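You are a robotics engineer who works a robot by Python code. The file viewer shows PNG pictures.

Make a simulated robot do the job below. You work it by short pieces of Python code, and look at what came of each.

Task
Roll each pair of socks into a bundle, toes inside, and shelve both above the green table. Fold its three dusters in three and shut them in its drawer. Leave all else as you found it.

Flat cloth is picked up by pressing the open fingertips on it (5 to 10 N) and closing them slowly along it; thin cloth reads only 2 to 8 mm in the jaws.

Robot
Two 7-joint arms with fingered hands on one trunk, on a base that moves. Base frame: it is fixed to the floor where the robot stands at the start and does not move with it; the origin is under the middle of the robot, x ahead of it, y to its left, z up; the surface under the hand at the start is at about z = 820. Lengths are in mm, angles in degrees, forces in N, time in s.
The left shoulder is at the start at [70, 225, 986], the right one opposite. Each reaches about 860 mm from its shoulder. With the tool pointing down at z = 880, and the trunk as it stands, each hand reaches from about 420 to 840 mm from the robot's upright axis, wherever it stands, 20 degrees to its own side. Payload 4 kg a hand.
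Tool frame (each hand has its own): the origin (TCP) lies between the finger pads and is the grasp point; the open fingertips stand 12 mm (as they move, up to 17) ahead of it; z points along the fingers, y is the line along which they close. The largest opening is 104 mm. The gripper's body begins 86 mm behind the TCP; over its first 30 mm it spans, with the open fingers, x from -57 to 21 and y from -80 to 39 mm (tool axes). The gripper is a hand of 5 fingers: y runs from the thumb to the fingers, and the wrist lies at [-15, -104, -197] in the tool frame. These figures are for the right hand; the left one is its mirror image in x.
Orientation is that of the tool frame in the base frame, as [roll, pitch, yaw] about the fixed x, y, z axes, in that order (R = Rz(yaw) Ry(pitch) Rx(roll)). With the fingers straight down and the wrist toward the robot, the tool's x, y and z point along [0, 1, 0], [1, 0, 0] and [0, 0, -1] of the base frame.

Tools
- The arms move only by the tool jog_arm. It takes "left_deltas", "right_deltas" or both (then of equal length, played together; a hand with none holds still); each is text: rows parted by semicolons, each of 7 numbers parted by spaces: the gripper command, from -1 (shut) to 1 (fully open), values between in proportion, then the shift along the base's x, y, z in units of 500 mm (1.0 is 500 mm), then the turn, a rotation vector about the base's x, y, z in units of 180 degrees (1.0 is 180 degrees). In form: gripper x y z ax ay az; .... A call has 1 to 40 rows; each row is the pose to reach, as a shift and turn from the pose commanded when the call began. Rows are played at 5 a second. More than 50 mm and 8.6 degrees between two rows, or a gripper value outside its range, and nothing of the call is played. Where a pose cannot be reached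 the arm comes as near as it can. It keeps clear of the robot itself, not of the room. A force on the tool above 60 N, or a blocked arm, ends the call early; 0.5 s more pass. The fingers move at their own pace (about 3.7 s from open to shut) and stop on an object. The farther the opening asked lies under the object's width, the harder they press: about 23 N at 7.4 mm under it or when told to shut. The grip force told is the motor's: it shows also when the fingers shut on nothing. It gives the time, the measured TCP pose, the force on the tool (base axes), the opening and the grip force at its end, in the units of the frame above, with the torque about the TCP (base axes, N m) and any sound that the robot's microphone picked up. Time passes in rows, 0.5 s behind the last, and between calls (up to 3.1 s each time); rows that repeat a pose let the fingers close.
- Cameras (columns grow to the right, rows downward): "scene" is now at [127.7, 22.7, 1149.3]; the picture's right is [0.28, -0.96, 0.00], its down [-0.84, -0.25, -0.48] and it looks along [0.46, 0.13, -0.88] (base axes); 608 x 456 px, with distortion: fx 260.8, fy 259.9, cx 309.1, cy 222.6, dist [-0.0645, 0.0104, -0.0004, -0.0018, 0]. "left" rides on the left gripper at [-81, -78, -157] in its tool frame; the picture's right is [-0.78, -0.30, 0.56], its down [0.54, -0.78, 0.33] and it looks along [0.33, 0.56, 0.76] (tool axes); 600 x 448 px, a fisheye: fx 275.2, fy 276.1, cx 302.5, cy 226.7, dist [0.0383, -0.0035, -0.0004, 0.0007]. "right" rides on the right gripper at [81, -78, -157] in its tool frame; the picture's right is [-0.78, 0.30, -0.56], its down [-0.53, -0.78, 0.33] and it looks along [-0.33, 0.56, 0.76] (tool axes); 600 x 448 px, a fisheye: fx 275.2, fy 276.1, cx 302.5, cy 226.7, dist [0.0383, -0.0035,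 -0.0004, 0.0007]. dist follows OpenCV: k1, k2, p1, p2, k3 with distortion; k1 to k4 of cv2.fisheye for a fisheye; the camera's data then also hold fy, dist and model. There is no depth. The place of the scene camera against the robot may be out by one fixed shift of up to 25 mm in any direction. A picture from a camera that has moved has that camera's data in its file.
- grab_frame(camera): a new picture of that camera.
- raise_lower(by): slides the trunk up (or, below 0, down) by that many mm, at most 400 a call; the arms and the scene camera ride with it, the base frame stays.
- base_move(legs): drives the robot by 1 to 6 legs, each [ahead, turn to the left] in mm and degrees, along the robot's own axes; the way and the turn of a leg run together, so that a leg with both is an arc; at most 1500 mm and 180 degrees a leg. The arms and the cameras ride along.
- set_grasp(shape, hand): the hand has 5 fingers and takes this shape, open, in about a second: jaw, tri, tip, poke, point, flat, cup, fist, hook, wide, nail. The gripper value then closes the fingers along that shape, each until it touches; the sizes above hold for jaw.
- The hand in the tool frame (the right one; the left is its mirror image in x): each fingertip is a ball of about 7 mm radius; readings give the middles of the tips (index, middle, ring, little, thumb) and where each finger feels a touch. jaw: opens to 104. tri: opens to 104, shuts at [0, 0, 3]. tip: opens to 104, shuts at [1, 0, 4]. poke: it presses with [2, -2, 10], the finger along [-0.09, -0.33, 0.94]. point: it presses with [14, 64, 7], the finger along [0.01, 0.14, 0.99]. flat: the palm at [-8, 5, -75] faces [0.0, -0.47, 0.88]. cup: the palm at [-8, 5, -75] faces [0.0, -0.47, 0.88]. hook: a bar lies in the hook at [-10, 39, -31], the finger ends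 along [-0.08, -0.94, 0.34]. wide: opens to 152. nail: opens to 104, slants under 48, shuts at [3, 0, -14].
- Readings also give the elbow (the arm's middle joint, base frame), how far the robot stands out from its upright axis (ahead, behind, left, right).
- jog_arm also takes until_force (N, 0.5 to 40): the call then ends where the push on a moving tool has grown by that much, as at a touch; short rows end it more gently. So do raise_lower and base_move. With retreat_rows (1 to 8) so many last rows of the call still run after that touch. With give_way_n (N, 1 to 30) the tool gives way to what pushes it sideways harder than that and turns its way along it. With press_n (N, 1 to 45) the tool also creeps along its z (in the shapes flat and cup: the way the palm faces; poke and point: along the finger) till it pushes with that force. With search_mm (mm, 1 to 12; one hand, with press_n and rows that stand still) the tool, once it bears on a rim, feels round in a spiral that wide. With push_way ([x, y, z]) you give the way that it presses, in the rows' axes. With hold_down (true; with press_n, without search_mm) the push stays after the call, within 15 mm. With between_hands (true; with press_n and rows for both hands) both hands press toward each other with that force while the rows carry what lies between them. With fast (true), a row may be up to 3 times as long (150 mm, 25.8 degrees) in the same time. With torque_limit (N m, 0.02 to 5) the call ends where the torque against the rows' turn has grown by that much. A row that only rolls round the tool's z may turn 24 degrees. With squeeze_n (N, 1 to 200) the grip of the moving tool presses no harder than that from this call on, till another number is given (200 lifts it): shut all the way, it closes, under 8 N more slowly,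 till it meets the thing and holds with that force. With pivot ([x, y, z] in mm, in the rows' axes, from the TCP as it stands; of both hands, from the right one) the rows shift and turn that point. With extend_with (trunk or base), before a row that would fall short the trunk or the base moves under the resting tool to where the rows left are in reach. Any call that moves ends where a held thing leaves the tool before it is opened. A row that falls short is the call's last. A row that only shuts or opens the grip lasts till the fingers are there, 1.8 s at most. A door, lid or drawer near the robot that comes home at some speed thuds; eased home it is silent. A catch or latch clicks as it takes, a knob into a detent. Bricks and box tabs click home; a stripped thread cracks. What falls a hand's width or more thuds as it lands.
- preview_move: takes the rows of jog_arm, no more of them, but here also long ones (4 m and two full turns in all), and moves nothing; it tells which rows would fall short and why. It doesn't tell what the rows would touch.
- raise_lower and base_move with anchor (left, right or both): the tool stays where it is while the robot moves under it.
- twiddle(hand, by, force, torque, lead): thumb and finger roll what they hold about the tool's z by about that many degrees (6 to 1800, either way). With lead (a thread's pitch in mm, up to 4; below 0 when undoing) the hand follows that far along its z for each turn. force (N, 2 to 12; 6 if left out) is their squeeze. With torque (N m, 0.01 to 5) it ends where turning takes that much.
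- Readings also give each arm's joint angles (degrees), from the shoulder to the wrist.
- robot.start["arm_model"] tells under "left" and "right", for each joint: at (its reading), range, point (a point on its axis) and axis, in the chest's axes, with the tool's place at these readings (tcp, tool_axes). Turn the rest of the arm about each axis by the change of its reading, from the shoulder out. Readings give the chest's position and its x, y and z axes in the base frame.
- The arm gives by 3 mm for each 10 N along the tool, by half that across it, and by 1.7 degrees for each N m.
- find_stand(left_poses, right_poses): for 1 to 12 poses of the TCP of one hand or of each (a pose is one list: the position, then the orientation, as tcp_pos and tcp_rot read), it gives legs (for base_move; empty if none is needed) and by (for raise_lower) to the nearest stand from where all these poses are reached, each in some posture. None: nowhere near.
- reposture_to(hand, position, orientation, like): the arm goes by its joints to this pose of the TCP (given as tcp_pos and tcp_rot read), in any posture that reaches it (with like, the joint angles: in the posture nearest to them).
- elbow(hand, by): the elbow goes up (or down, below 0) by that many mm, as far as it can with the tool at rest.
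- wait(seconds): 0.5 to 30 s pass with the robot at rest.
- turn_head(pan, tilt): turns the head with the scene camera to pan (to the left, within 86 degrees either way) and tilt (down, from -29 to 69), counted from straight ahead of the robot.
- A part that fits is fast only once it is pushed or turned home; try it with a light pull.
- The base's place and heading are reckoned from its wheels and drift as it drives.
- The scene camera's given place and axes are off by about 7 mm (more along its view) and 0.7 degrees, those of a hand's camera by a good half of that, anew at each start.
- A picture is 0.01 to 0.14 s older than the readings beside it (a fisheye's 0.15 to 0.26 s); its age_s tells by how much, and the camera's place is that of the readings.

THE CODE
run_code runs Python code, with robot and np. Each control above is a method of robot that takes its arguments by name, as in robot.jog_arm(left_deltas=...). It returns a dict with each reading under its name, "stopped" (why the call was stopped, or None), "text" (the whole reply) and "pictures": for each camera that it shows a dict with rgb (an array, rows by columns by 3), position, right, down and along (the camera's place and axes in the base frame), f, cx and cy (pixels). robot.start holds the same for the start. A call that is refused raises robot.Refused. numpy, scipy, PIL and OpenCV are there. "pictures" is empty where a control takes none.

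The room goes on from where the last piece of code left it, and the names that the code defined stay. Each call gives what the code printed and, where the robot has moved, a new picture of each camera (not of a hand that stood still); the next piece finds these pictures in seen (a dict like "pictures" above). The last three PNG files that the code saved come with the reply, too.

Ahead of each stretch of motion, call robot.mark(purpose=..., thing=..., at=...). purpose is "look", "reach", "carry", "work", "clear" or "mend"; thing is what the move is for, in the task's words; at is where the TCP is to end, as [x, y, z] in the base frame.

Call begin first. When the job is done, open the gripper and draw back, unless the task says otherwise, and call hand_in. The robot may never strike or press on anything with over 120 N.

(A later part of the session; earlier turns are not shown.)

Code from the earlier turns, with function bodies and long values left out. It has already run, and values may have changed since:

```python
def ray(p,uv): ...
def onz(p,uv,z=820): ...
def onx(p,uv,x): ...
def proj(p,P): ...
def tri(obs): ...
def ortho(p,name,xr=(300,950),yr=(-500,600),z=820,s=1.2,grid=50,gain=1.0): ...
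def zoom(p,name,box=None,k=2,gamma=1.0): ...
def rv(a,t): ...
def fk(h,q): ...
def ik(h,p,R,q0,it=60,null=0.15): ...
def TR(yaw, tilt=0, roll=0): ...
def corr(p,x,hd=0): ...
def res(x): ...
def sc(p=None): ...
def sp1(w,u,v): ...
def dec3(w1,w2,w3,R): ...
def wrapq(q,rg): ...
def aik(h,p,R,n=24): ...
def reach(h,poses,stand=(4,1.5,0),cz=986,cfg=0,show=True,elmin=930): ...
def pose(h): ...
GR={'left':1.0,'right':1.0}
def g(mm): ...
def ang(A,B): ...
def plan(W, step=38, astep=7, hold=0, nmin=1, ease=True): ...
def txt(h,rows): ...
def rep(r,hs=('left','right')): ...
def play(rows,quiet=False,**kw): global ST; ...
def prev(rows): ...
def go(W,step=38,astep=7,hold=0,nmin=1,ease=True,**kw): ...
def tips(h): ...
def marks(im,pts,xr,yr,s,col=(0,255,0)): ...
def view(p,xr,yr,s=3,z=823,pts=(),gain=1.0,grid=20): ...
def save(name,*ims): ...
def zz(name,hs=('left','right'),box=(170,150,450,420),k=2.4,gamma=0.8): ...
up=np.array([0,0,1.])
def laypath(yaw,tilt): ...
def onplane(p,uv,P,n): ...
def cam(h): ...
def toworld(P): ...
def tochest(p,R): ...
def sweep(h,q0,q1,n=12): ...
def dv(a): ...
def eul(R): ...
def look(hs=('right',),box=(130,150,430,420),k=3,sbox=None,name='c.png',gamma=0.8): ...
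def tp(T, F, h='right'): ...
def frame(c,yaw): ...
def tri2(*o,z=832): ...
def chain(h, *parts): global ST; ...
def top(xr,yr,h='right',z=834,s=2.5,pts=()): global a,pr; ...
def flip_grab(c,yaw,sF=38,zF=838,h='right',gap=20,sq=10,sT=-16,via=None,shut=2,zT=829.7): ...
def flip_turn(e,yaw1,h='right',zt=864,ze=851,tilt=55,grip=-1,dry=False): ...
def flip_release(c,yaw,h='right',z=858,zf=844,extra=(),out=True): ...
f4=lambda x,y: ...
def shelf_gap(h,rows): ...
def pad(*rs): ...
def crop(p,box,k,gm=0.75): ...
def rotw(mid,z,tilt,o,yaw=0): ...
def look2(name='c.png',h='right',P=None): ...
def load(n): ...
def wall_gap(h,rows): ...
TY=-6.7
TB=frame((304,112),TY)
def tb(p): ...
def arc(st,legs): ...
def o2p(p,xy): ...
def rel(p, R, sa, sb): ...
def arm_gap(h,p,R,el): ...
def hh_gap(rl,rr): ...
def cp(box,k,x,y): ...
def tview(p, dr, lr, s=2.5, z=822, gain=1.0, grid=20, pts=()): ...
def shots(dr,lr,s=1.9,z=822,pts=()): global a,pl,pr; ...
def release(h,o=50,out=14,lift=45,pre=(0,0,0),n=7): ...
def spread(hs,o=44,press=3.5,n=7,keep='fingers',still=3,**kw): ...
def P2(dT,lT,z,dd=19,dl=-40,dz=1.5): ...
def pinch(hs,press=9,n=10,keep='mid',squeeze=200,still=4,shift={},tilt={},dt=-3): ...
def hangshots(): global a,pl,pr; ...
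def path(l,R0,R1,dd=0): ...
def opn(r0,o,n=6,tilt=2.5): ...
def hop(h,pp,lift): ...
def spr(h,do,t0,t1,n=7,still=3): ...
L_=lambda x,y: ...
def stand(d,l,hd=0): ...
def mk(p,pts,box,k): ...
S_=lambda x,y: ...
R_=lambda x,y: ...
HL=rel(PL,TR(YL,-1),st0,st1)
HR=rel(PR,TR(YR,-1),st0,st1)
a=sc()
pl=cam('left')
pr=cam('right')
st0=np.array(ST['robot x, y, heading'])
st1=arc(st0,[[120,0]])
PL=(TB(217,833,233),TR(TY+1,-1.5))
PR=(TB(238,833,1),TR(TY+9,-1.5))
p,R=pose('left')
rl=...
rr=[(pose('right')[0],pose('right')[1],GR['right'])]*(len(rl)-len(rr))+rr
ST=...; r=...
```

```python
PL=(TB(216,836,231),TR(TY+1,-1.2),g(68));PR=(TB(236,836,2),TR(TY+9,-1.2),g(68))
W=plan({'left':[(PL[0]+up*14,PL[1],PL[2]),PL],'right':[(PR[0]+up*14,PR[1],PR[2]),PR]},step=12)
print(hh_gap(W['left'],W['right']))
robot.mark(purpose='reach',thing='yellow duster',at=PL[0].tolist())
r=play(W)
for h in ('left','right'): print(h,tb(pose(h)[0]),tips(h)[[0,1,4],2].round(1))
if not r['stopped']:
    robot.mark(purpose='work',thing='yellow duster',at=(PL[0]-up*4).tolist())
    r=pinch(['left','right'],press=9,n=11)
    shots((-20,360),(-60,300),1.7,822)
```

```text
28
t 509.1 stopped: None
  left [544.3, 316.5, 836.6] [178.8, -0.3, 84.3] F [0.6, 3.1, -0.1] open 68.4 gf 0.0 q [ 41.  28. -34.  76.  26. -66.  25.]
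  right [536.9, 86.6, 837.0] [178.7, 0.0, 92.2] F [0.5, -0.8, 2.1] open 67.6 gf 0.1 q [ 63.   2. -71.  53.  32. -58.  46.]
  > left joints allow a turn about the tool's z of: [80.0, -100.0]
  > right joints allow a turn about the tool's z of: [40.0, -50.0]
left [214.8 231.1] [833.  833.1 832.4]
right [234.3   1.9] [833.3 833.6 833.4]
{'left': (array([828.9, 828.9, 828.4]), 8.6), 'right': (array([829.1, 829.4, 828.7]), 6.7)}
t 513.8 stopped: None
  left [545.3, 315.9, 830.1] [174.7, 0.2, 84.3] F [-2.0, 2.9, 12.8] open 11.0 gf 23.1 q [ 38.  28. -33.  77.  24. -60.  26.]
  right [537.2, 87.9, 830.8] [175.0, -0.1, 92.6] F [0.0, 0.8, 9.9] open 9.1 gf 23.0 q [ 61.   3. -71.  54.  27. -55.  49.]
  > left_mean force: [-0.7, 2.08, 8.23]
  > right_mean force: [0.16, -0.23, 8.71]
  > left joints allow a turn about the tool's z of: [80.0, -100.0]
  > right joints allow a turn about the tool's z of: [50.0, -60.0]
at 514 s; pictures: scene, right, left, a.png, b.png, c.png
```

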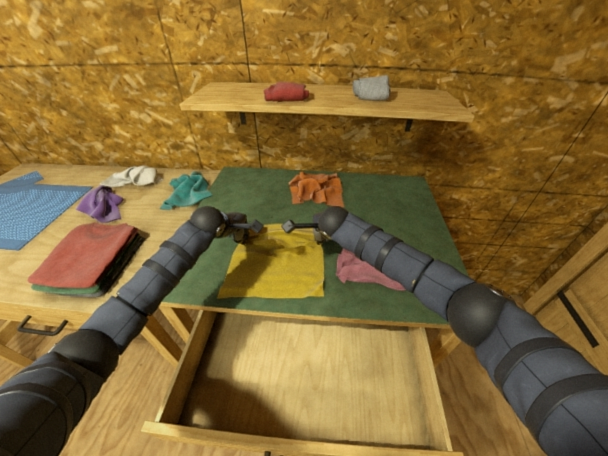

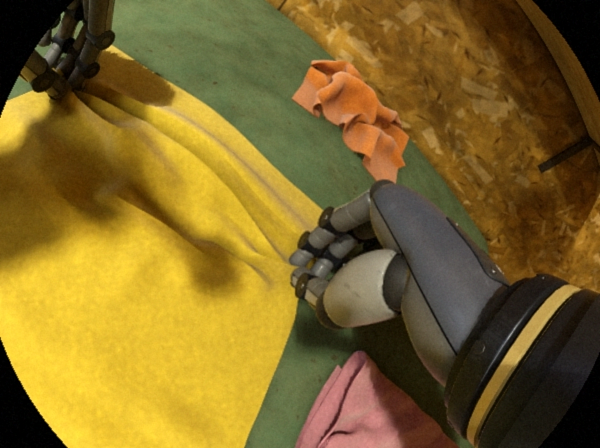

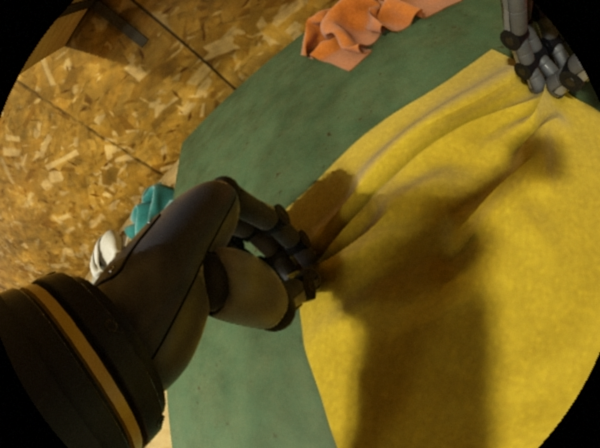

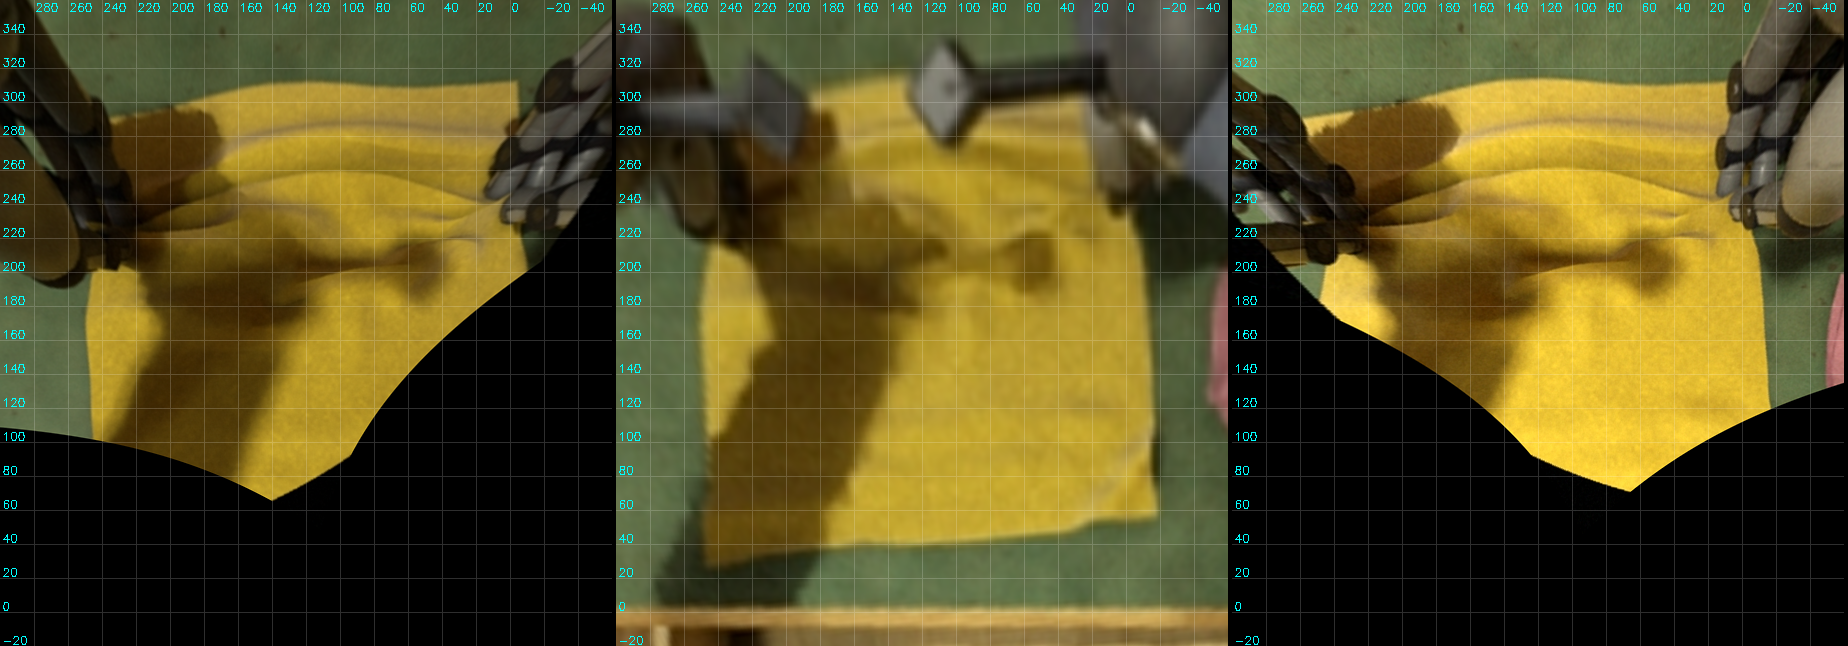

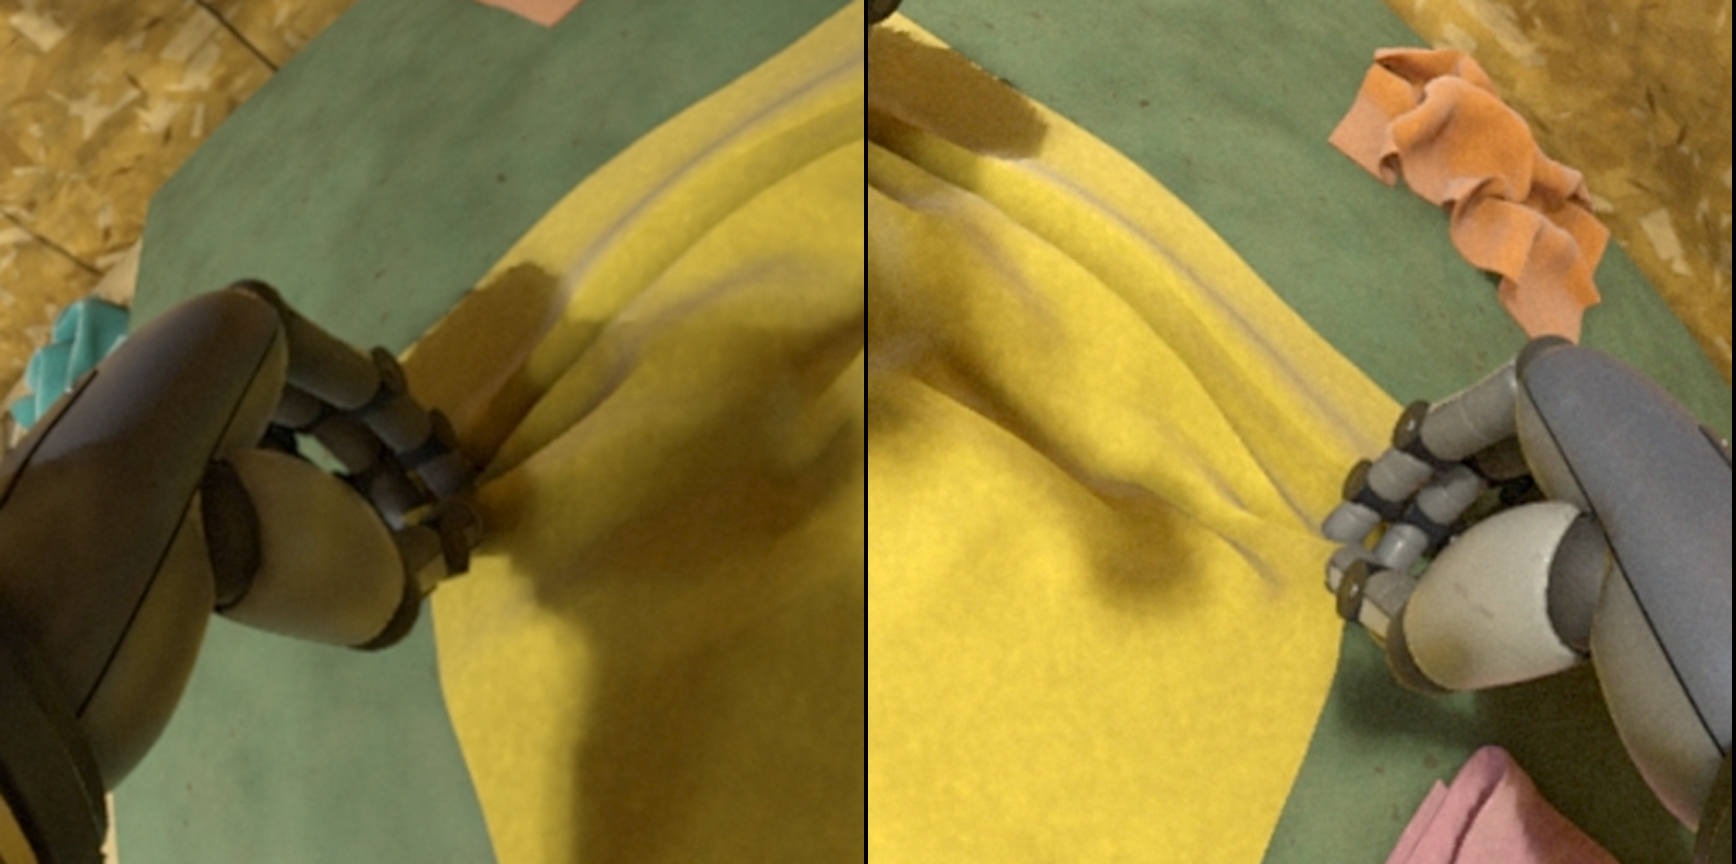

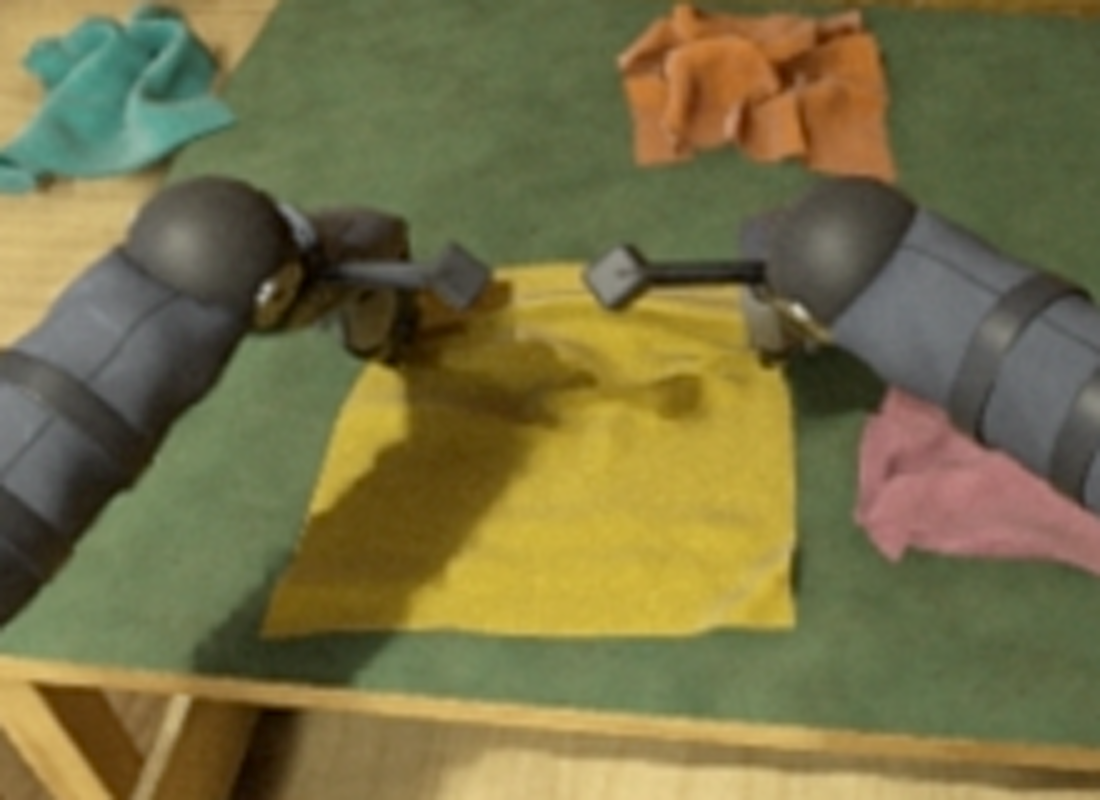

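```python
st0=np.array(ST['robot x, y, heading']);st1=arc(st0,[[-170,0]]);print(tb(np.r_[st1[:2],0]))
LL,LR=190,-41
def two(d,z,t,ll=None,lr=None,gr=-1):
    ll=LL if ll is None else ll;lr=LR if lr is None else lr
    return {'left':(TB(d,z,ll),TR(TY-4,t),gr),'right':(TB(d,z,lr),TR(TY+4,t),gr)}
K=[two(-75,1000,-5),two(-75,900,-5),two(-190,820,-5),two(-150,770,5),two(-95,720,20),two(-95,720,30)]
for cz in (1200,1120,1050):
    print(cz,[reach(h,[k[h][:2] for k in K],st1,cz,show=False,elmin=860) for h in ('left','right')])
E=two(-75,1045,-5);W={}
for h in ('left','right'):
    p,R=pose(h);e=rel(E[h][0],E[h][1],st0,st1)
    W[h]=[(p+up*22-dv(TY)*3,R,-1),(p+up*110+(e[0]-p)*np.array([.3,.3,0]),None,-1),(e[0],e[1],-1)]
W=plan(W,step=20);print(hh_gap(W['left'],W['right']),tb(W['left'][-1][0]),tb(W['right'][-1][0]));r=prev(W)
```

```text
[-632.7  -21.4]
1200 [[28, 31, 17, 34, 58, 51], [37, 40, 27, 44, 36, 32]]
1120 [[29, 28, 9, 25, 52, 47], [39, 38, 20, 35, 40, 36]]
1050 [[33, 28, 5, 21, 47, 43], [37, 38, 16, 31, 40, 37]]
29 [ 95. 190.] [ 95. -41.]
15 rows: every row is in reach
left fingertips at the last pose, as now bent (base frame): [[431.0, 281.0, 1032.0], [433.0, 299.0, 1032.0], [434.0, 315.0, 1034.0], [438.0, 329.0, 1047.0], [418.0, 288.0, 1034.0]]
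right fingertips at the last pose, as now bent (base frame): [[408.0, 63.0, 1034.0], [404.0, 47.0, 1035.0], [401.0, 30.0, 1038.0], [401.0, 15.0, 1050.0], [394.0, 60.0, 1038.0]]
at 514 s; pictures: scene
```

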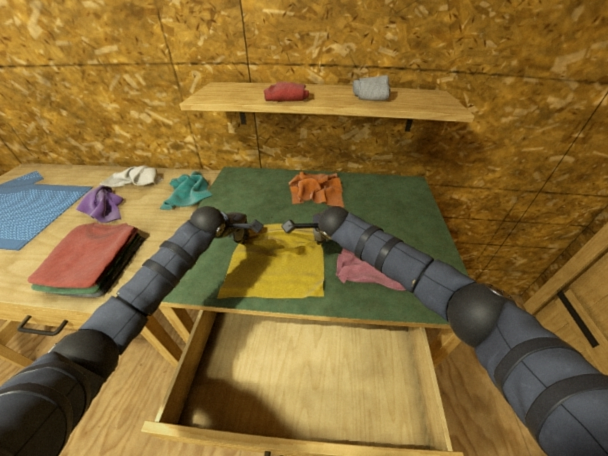

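```python
st1=arc(st0,[[-160,0]])
E=two(-75,1045,-4);W={}
for h in ('left','right'):
    p,R=pose(h);e=rel(E[h][0],E[h][1],st0,st1);dd=e[0]-p
    W[h]=[(p+up*22-dv(TY)*3,R,-1),(p+up*115+dv(TY)*(dd@dv(TY))*0.33+dv(TY+90)*(dd@dv(TY+90))*0.1,None,-1),(e[0],e[1],-1)]
W=plan(W,step=19)
robot.mark(purpose='carry',thing='yellow duster',at=E['left'][0].tolist())
r=play(W)
if not r['stopped'] and min(ST['left_opening'],ST['right_opening'])>2:
    ST=robot.base_move(legs=[[-160,0]]);rep(ST);print(ST['robot x, y, heading'],ST['chest position'])
print(tb(pose('left')[0]),tb(pose('right')[0]))
print(hangshots())
```

```text
t 517.6 stopped: None
  left [410.1, 291.5, 1033.8] [176.8, -0.2, 79.5] F [1.4, 1.5, -0.7] open 2.3 gf 22.6 q [  45.   36.  -26.  118.   37. -102.   35.]
  right [384.5, 59.5, 1036.9] [176.7, 0.2, 87.1] F [0.6, 0.7, -0.6] open 1.9 gf 23.2 q [  70.   19.  -62.  108.   37. -101.   64.]
  > left joints allow a turn about the tool's z of: [210.0, -140.0]
  > right joints allow a turn about the tool's z of: [120.0, -210.0]
[ 84.4 190.7] [ 86.1 -42.7]
(np.int64(156), np.int64(151))
at 519 s; pictures: scene, right, left, c.png, b.png
```

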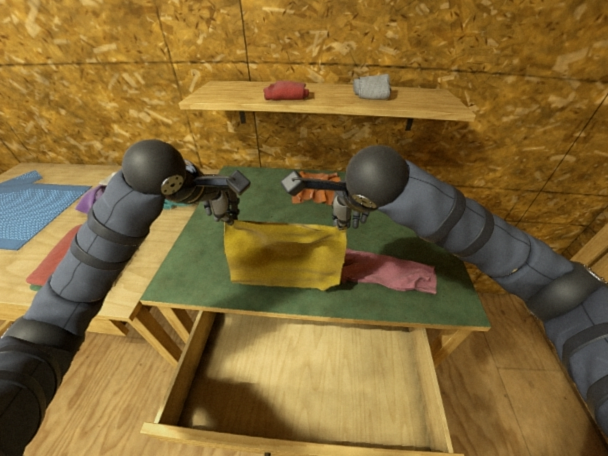

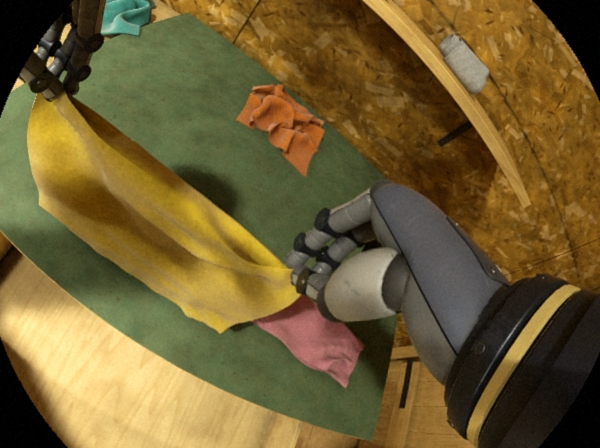

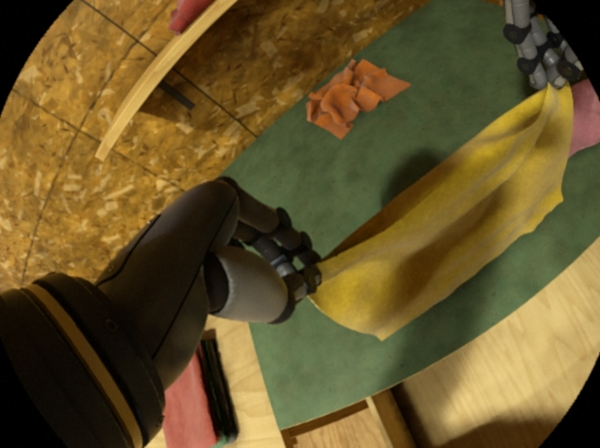

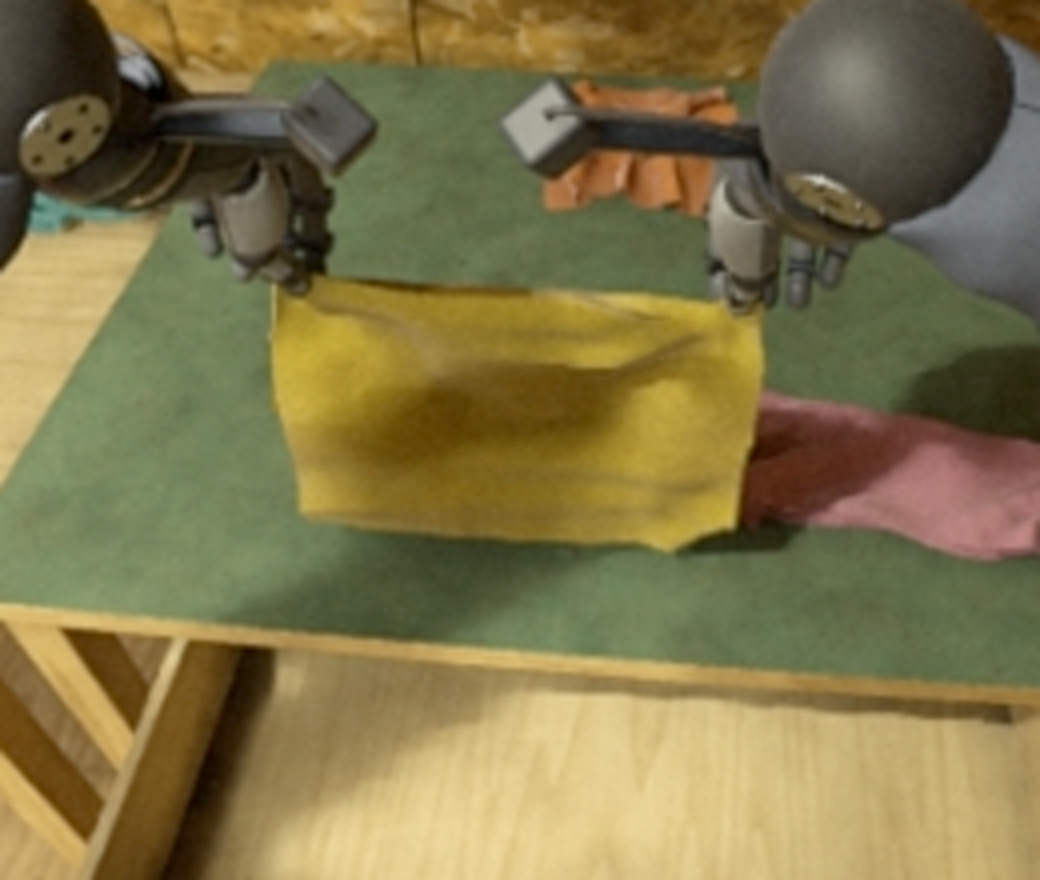

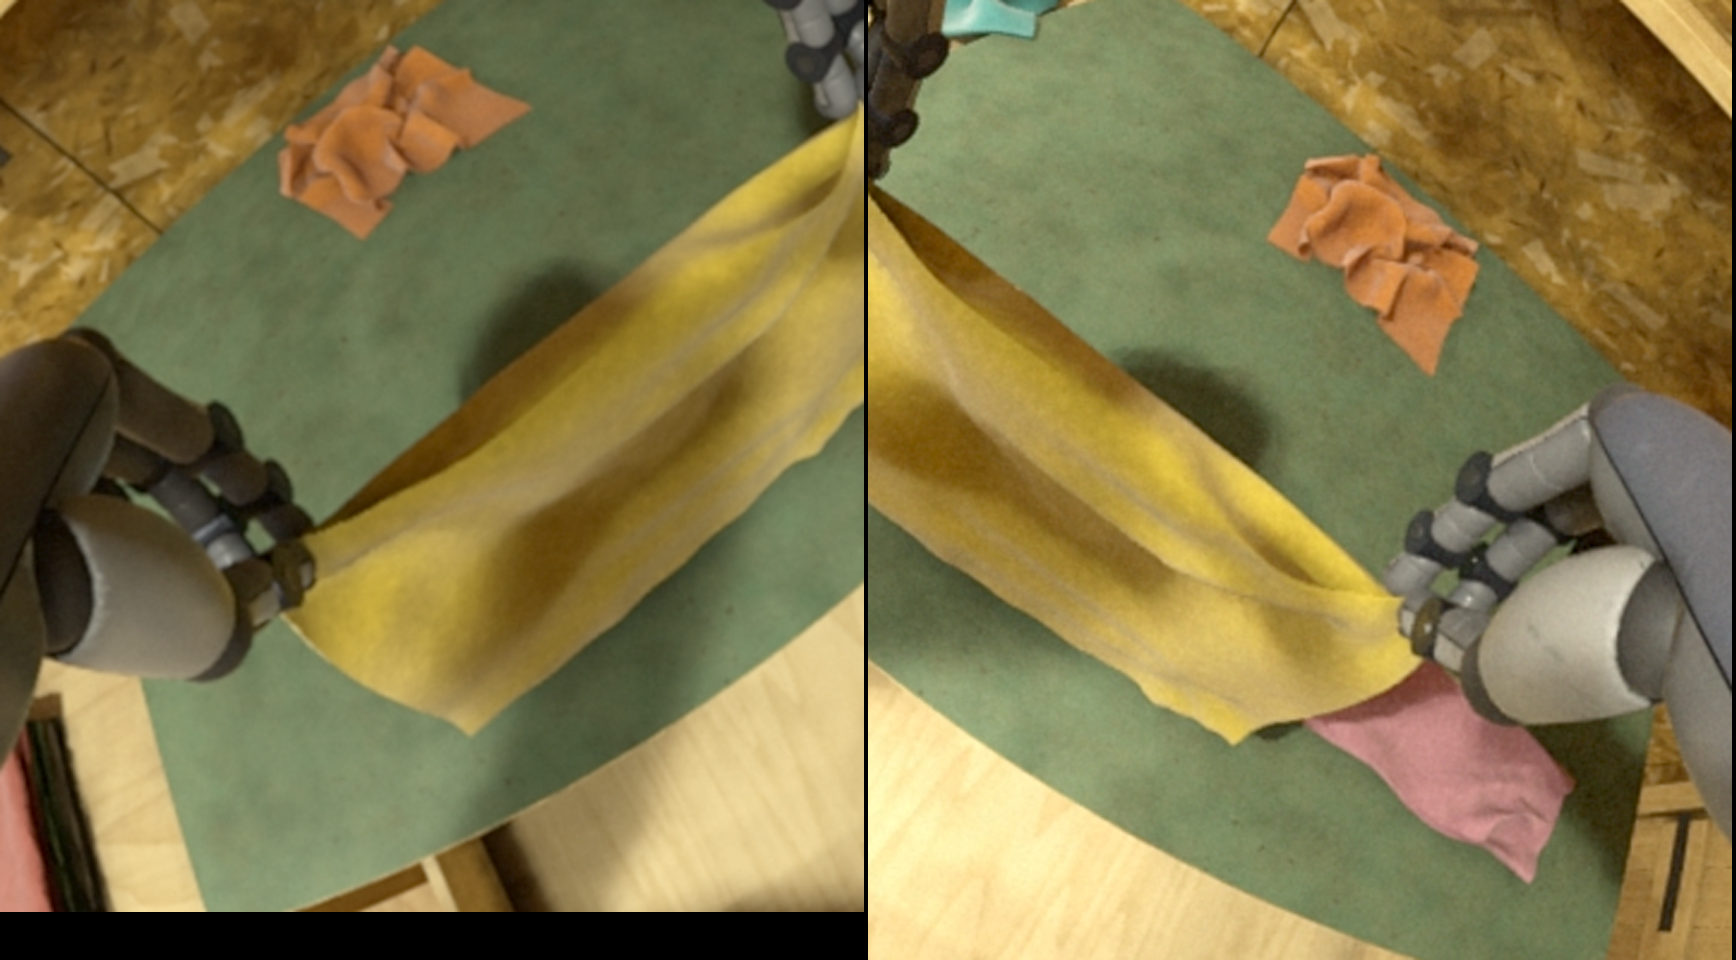

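```python
bs=(156,151,416,371);bl=(190,40,550,420);br=(70,20,430,420)
def T3(obs):
    X,e=tri(obs);print(tb(X),round(X[2]),e);return X
T3([(a,cp(bs,4,300,516)),(pl,cp(bl,2.4,472,735)),(pr,(39,204))])
T3([(a,cp(bs,4,675,550)),(pr,cp(br,2.4,1235-868,744)),(pl,(563,201))])
T3([(pl,cp(bl,2.4,795,462)),(pr,cp(br,2.4,1140-868,685))])
print(ST['chest position'],ST['left_touch'],ST['right_touch'])
save('a.png',crop(a,(290,230,380,310),8),crop(pr,(170,270,310,350),8))
save('b.png',crop(pl,(460,60,600,260),5),crop(pr,(0,50,140,250),5))
```

```text
[ 46.9 203.6] 878 [1.1, 6.8, 6.7]
[ 47.3 -34.1] 899 [21.8, 16.1, 5.8]
[73.5 -5.8] 824 [1.6, 1.6]
Traceback (most recent call last):
  File "code155", line 7, in <module>
    print(ST['chest position'],ST['left_touch'],ST['right_touch'])
                               ~~^^^^^^^^^^^^^^
KeyError: 'left_touch'
at 519 s; pictures: none, as the robot has not moved
```

```python
print(ST['text'])
save('a.png',crop(a,(215,210,365,310),7))
save('b.png',crop(pl,(460,60,600,260),4),crop(pr,(0,50,140,250),4),crop(pr,(170,250,310,350),5))
# candidates: corner straight under each hand
for nm,p,uv in (('L in left',pl,cp(bl,2.4,472,735)),('L in scene',a,cp(bs,4,300,516)),('L in right',pr,(39,204)),('R in right',pr,cp(br,2.4,1235-868,744)),('R in scene',a,cp(bs,4,675,550)),('R2 in scene',a,cp(bs,4,740,525)),('R in left',pl,(563,201))):
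    print(nm,[(z,tuple(tb(onz(p,uv,z)[0]))) for z in (822,840,860)])
```

```text
time_s: 517.6
left_tcp_pos: [410.1, 291.5, 1033.8]
left_tcp_rot: [176.8, -0.2, 79.5]
left_ft_force: [1.4, 1.5, -0.7]
left_ft_torque: [-0.38, -0.06, -0.23]
left_opening: 2.3
left_grip_force: 22.6
left_shape: jaw
left_fingertips: [[-7.4, 13.1, 4.9], [11.3, 7.1, 2.9], [26.0, 4.2, 0.7], [42.1, 5.6, -11.5], [-4.2, -0.1, -0.3]]
left_joint angles: [45.2, 36.1, -26.0, 118.3, 37.3, -101.7, 34.8]
left_elbow: [165.0, 520.0, 1023.0]
right_tcp_pos: [384.5, 59.5, 1036.9]
right_tcp_rot: [176.7, 0.2, 87.1]
right_ft_force: [0.6, 0.7, -0.6]
right_ft_torque: [-0.13, 0.07, -0.12]
right_opening: 1.9
right_grip_force: 23.2
right_shape: jaw
right_fingertips: [[9.0, 10.8, 3.6], [-12.0, 8.0, 4.4], [-27.6, 2.7, 0.2], [-42.1, 5.8, -12.1], [1.2, 0.8, -0.2]]
right_joint angles: [69.9, 19.3, -62.1, 107.9, 37.0, -101.2, 64.0]
right_elbow: [172.0, -216.0, 1101.0]
left joints allow a turn about the tool's z of: [210.0, -140.0]
right joints allow a turn about the tool's z of: [120.0, -210.0]
trunk travel left (down, up): [-697.0, 243.0]
robot x, y, heading: [-158.0, 144.7, -6.7]
stands out: [600.0, 270.0, 490.0, 390.0]
chest position: [-158.2, 144.0, 1201.2]
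chest axes: [[0.9927, -0.1203, -0.0002], [0.1203, 0.9927, -0.0002], [0.0002, 0.0001, 1.0]]
head pan, tilt: [5.1, 42.0]
L in left [(822, (np.float64(48.9), np.float64(220.9))), (840, (np.float64(46.1), np.float64(215.6))), (860, (np.float64(42.9), np.float64(209.7)))]
L in scene [(822, (np.float64(84.8), np.float64(227.4))), (840, (np.float64(72.9), np.float64(220.1))), (860, (np.float64(59.5), np.float64(212.0)))]
L in right [(822, (np.float64(64.0), np.float64(231.8))), (840, (np.float64(60.6), np.float64(222.1))), (860, (np.float64(56.7), np.float64(211.3)))]
R in right [(822, (np.float64(74.9), np.float64(-69.0))), (840, (np.float64(70.9), np.float64(-64.0))), (860, (np.float64(66.5), np.float64(-58.4)))]
R in scene [(822, (np.float64(80.7), np.float64(-19.4))), (840, (np.float64(68.8), np.float64(-19.0))), (860, (np.float64(55.7), np.float64(-18.6)))]
R2 in scene [(822, (np.float64(103.3), np.float64(-61.2))), (840, (np.float64(90.8), np.float64(-59.4))), (860, (np.float64(76.8), np.float64(-57.5)))]
R in left [(822, (np.float64(66.2), np.float64(-81.3))), (840, (np.float64(62.5), np.float64(-71.7))), (860, (np.float64(58.4), np.float64(-60.9)))]
at 519 s; pictures: a.png, b.png
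```

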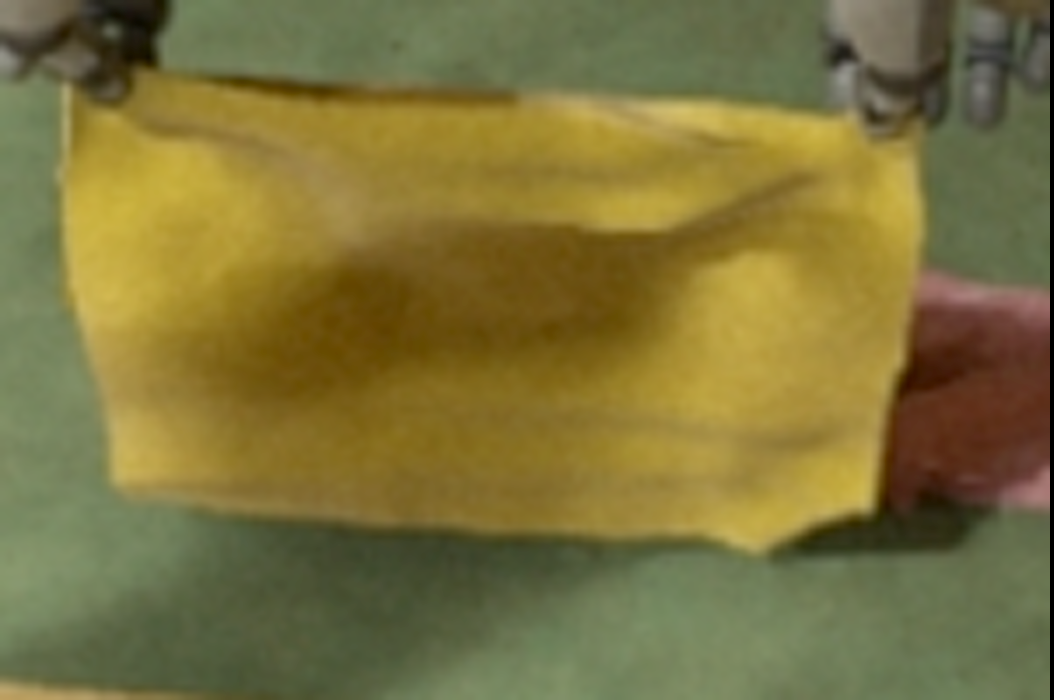

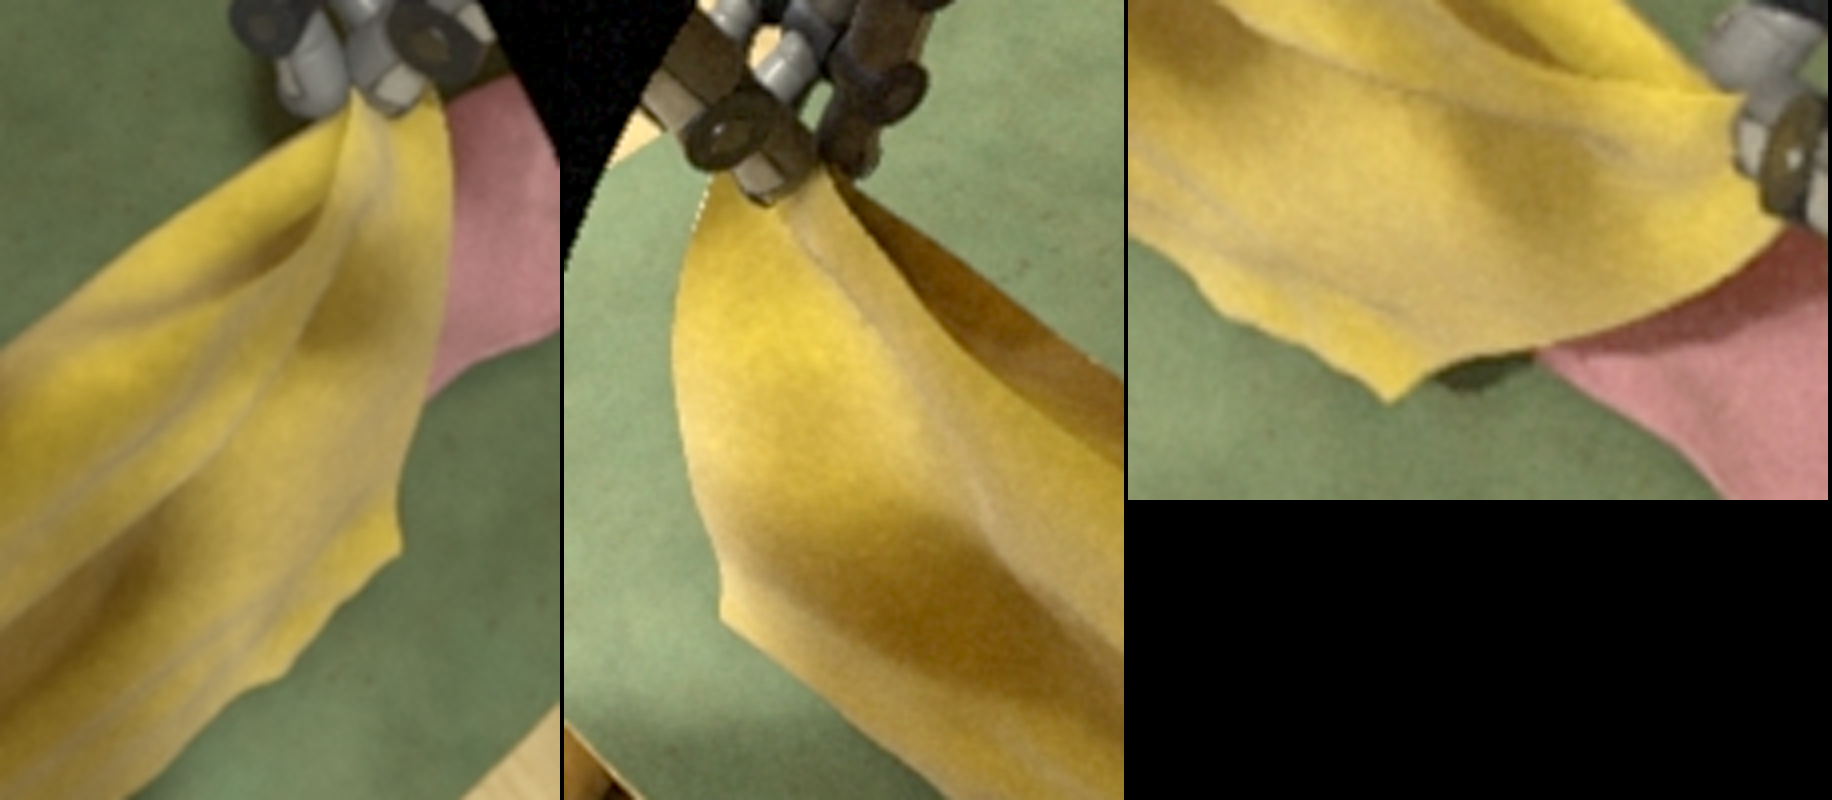

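```python
ST=robot.base_move(legs=[[-155,0]]);rep(ST);print(ST['robot x, y, heading'],ST['chest position'])
print(tb(pose('left')[0]),tb(pose('right')[0]))
print(hangshots())
```

```text
t 521.4 stopped: None
  left [260.8, 310.1, 1034.4] [176.8, -0.2, 79.6] F [1.1, 0.0, -0.5] open 2.3 gf 22.5 q [  45.   36.  -26.  118.   37. -102.   35.]
  right [235.3, 78.5, 1037.7] [176.7, 0.2, 87.2] F [0.8, 0.3, -1.5] open 1.9 gf 23.3 q [  70.   19.  -62.  108.   37. -101.   64.]
[-301.2, 160.0, -6.7] [-307.4, 161.6, 1201.2]
[-66.  191.7] [-64.3 -41.3]
(np.int64(156), np.int64(151))
at 523 s; pictures: scene, right, left, c.png, b.png
```

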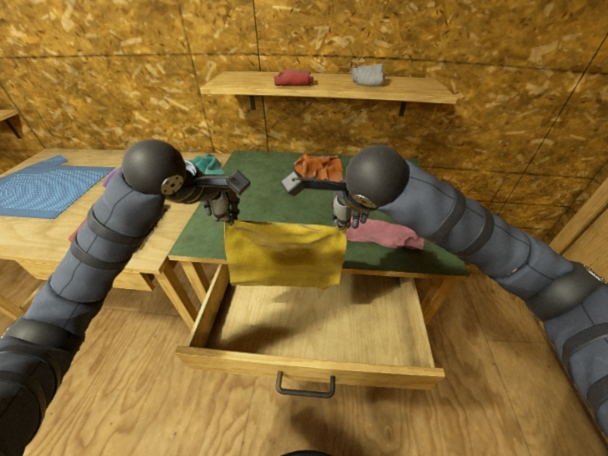

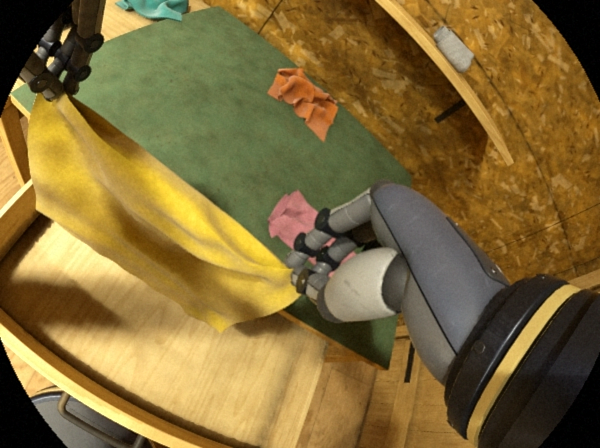

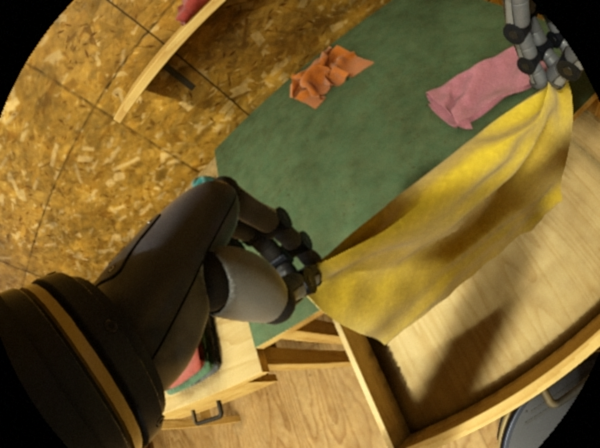

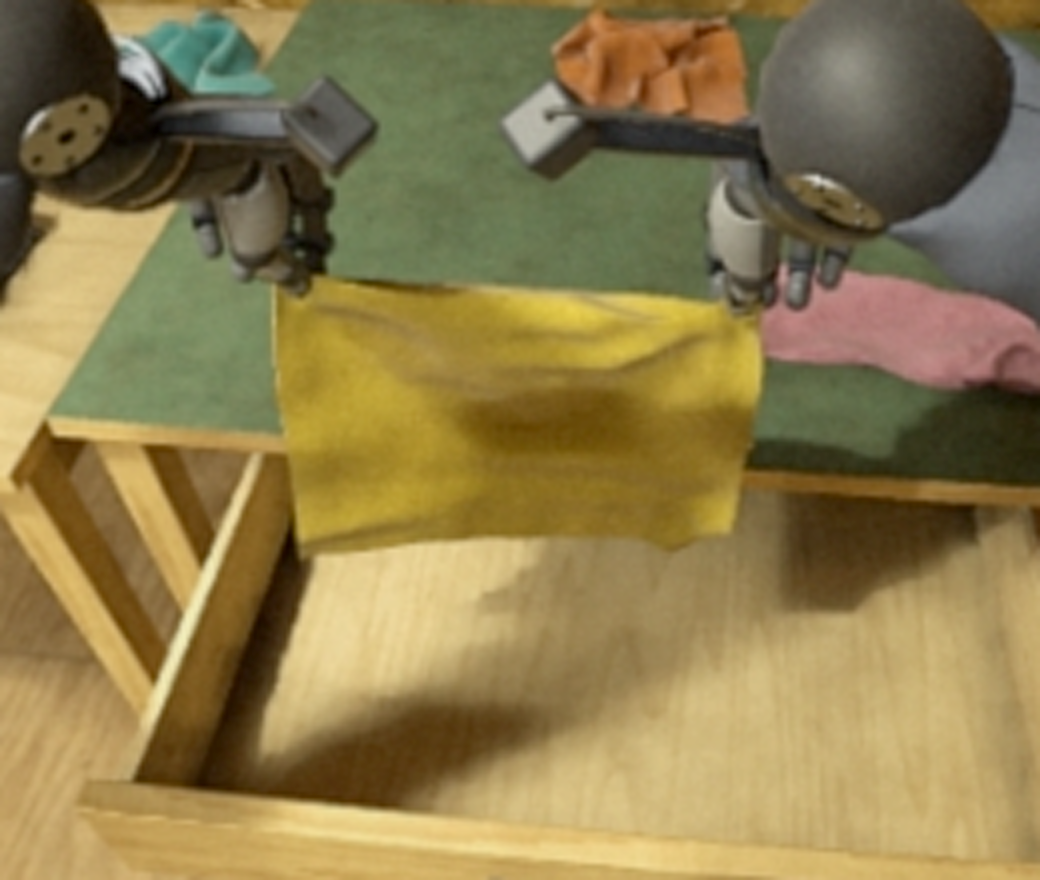

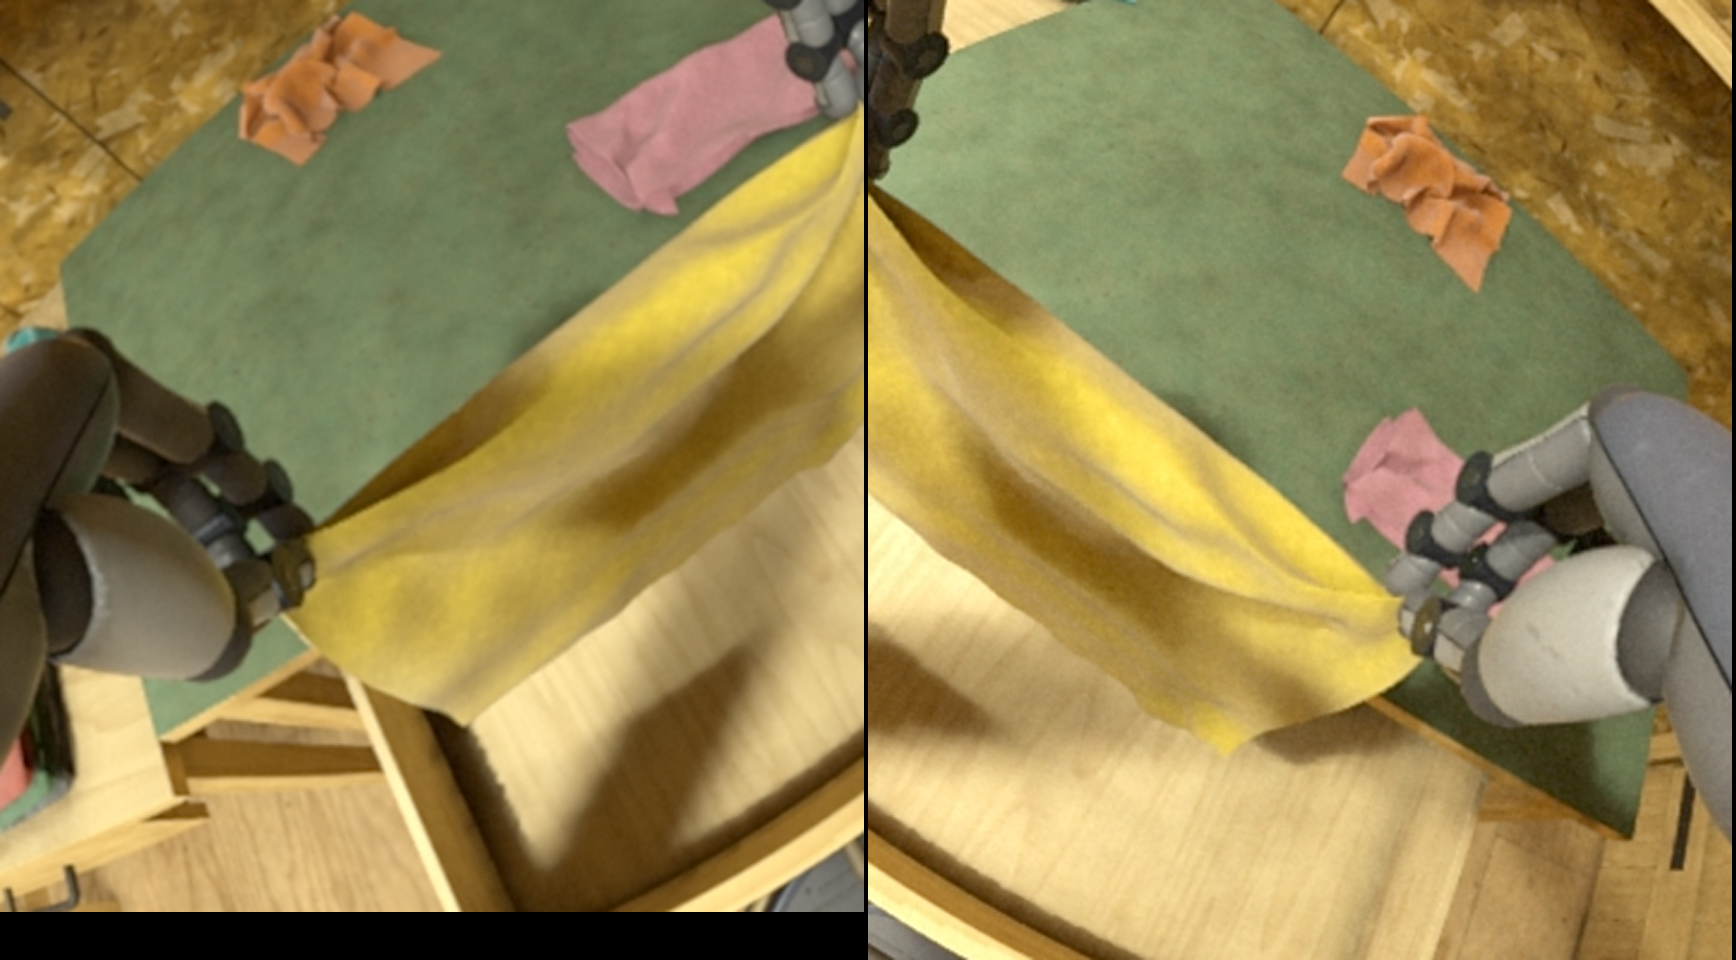

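```python
r=robot.grab_frame(camera='scene');print(list(r.keys()));print(r['text'][:600])
print(hangshots())
for p in (a,pl,pr): print(p['position'].round(1),p.get('age_s'))
print(pose('left')[0]+pose('left')[1]@np.array([-81,-78,-157]))
save('a.png',crop(pl,(460,60,600,260),4),crop(pr,(0,50,140,250),4),crop(pr,(170,250,310,350),5))
```

```text
['stopped', 'text', 'taken', 'pictures']
taken
(np.int64(156), np.int64(151))
[-139.5  158.6 1395.9] 0.017
[ 161.2  244.4 1185.8] 0.195
[ 154.1  164.5 1189.5] 0.246
[ 160.9  245.5 1186.5]
at 524 s; pictures: c.png, b.png, a.png
```

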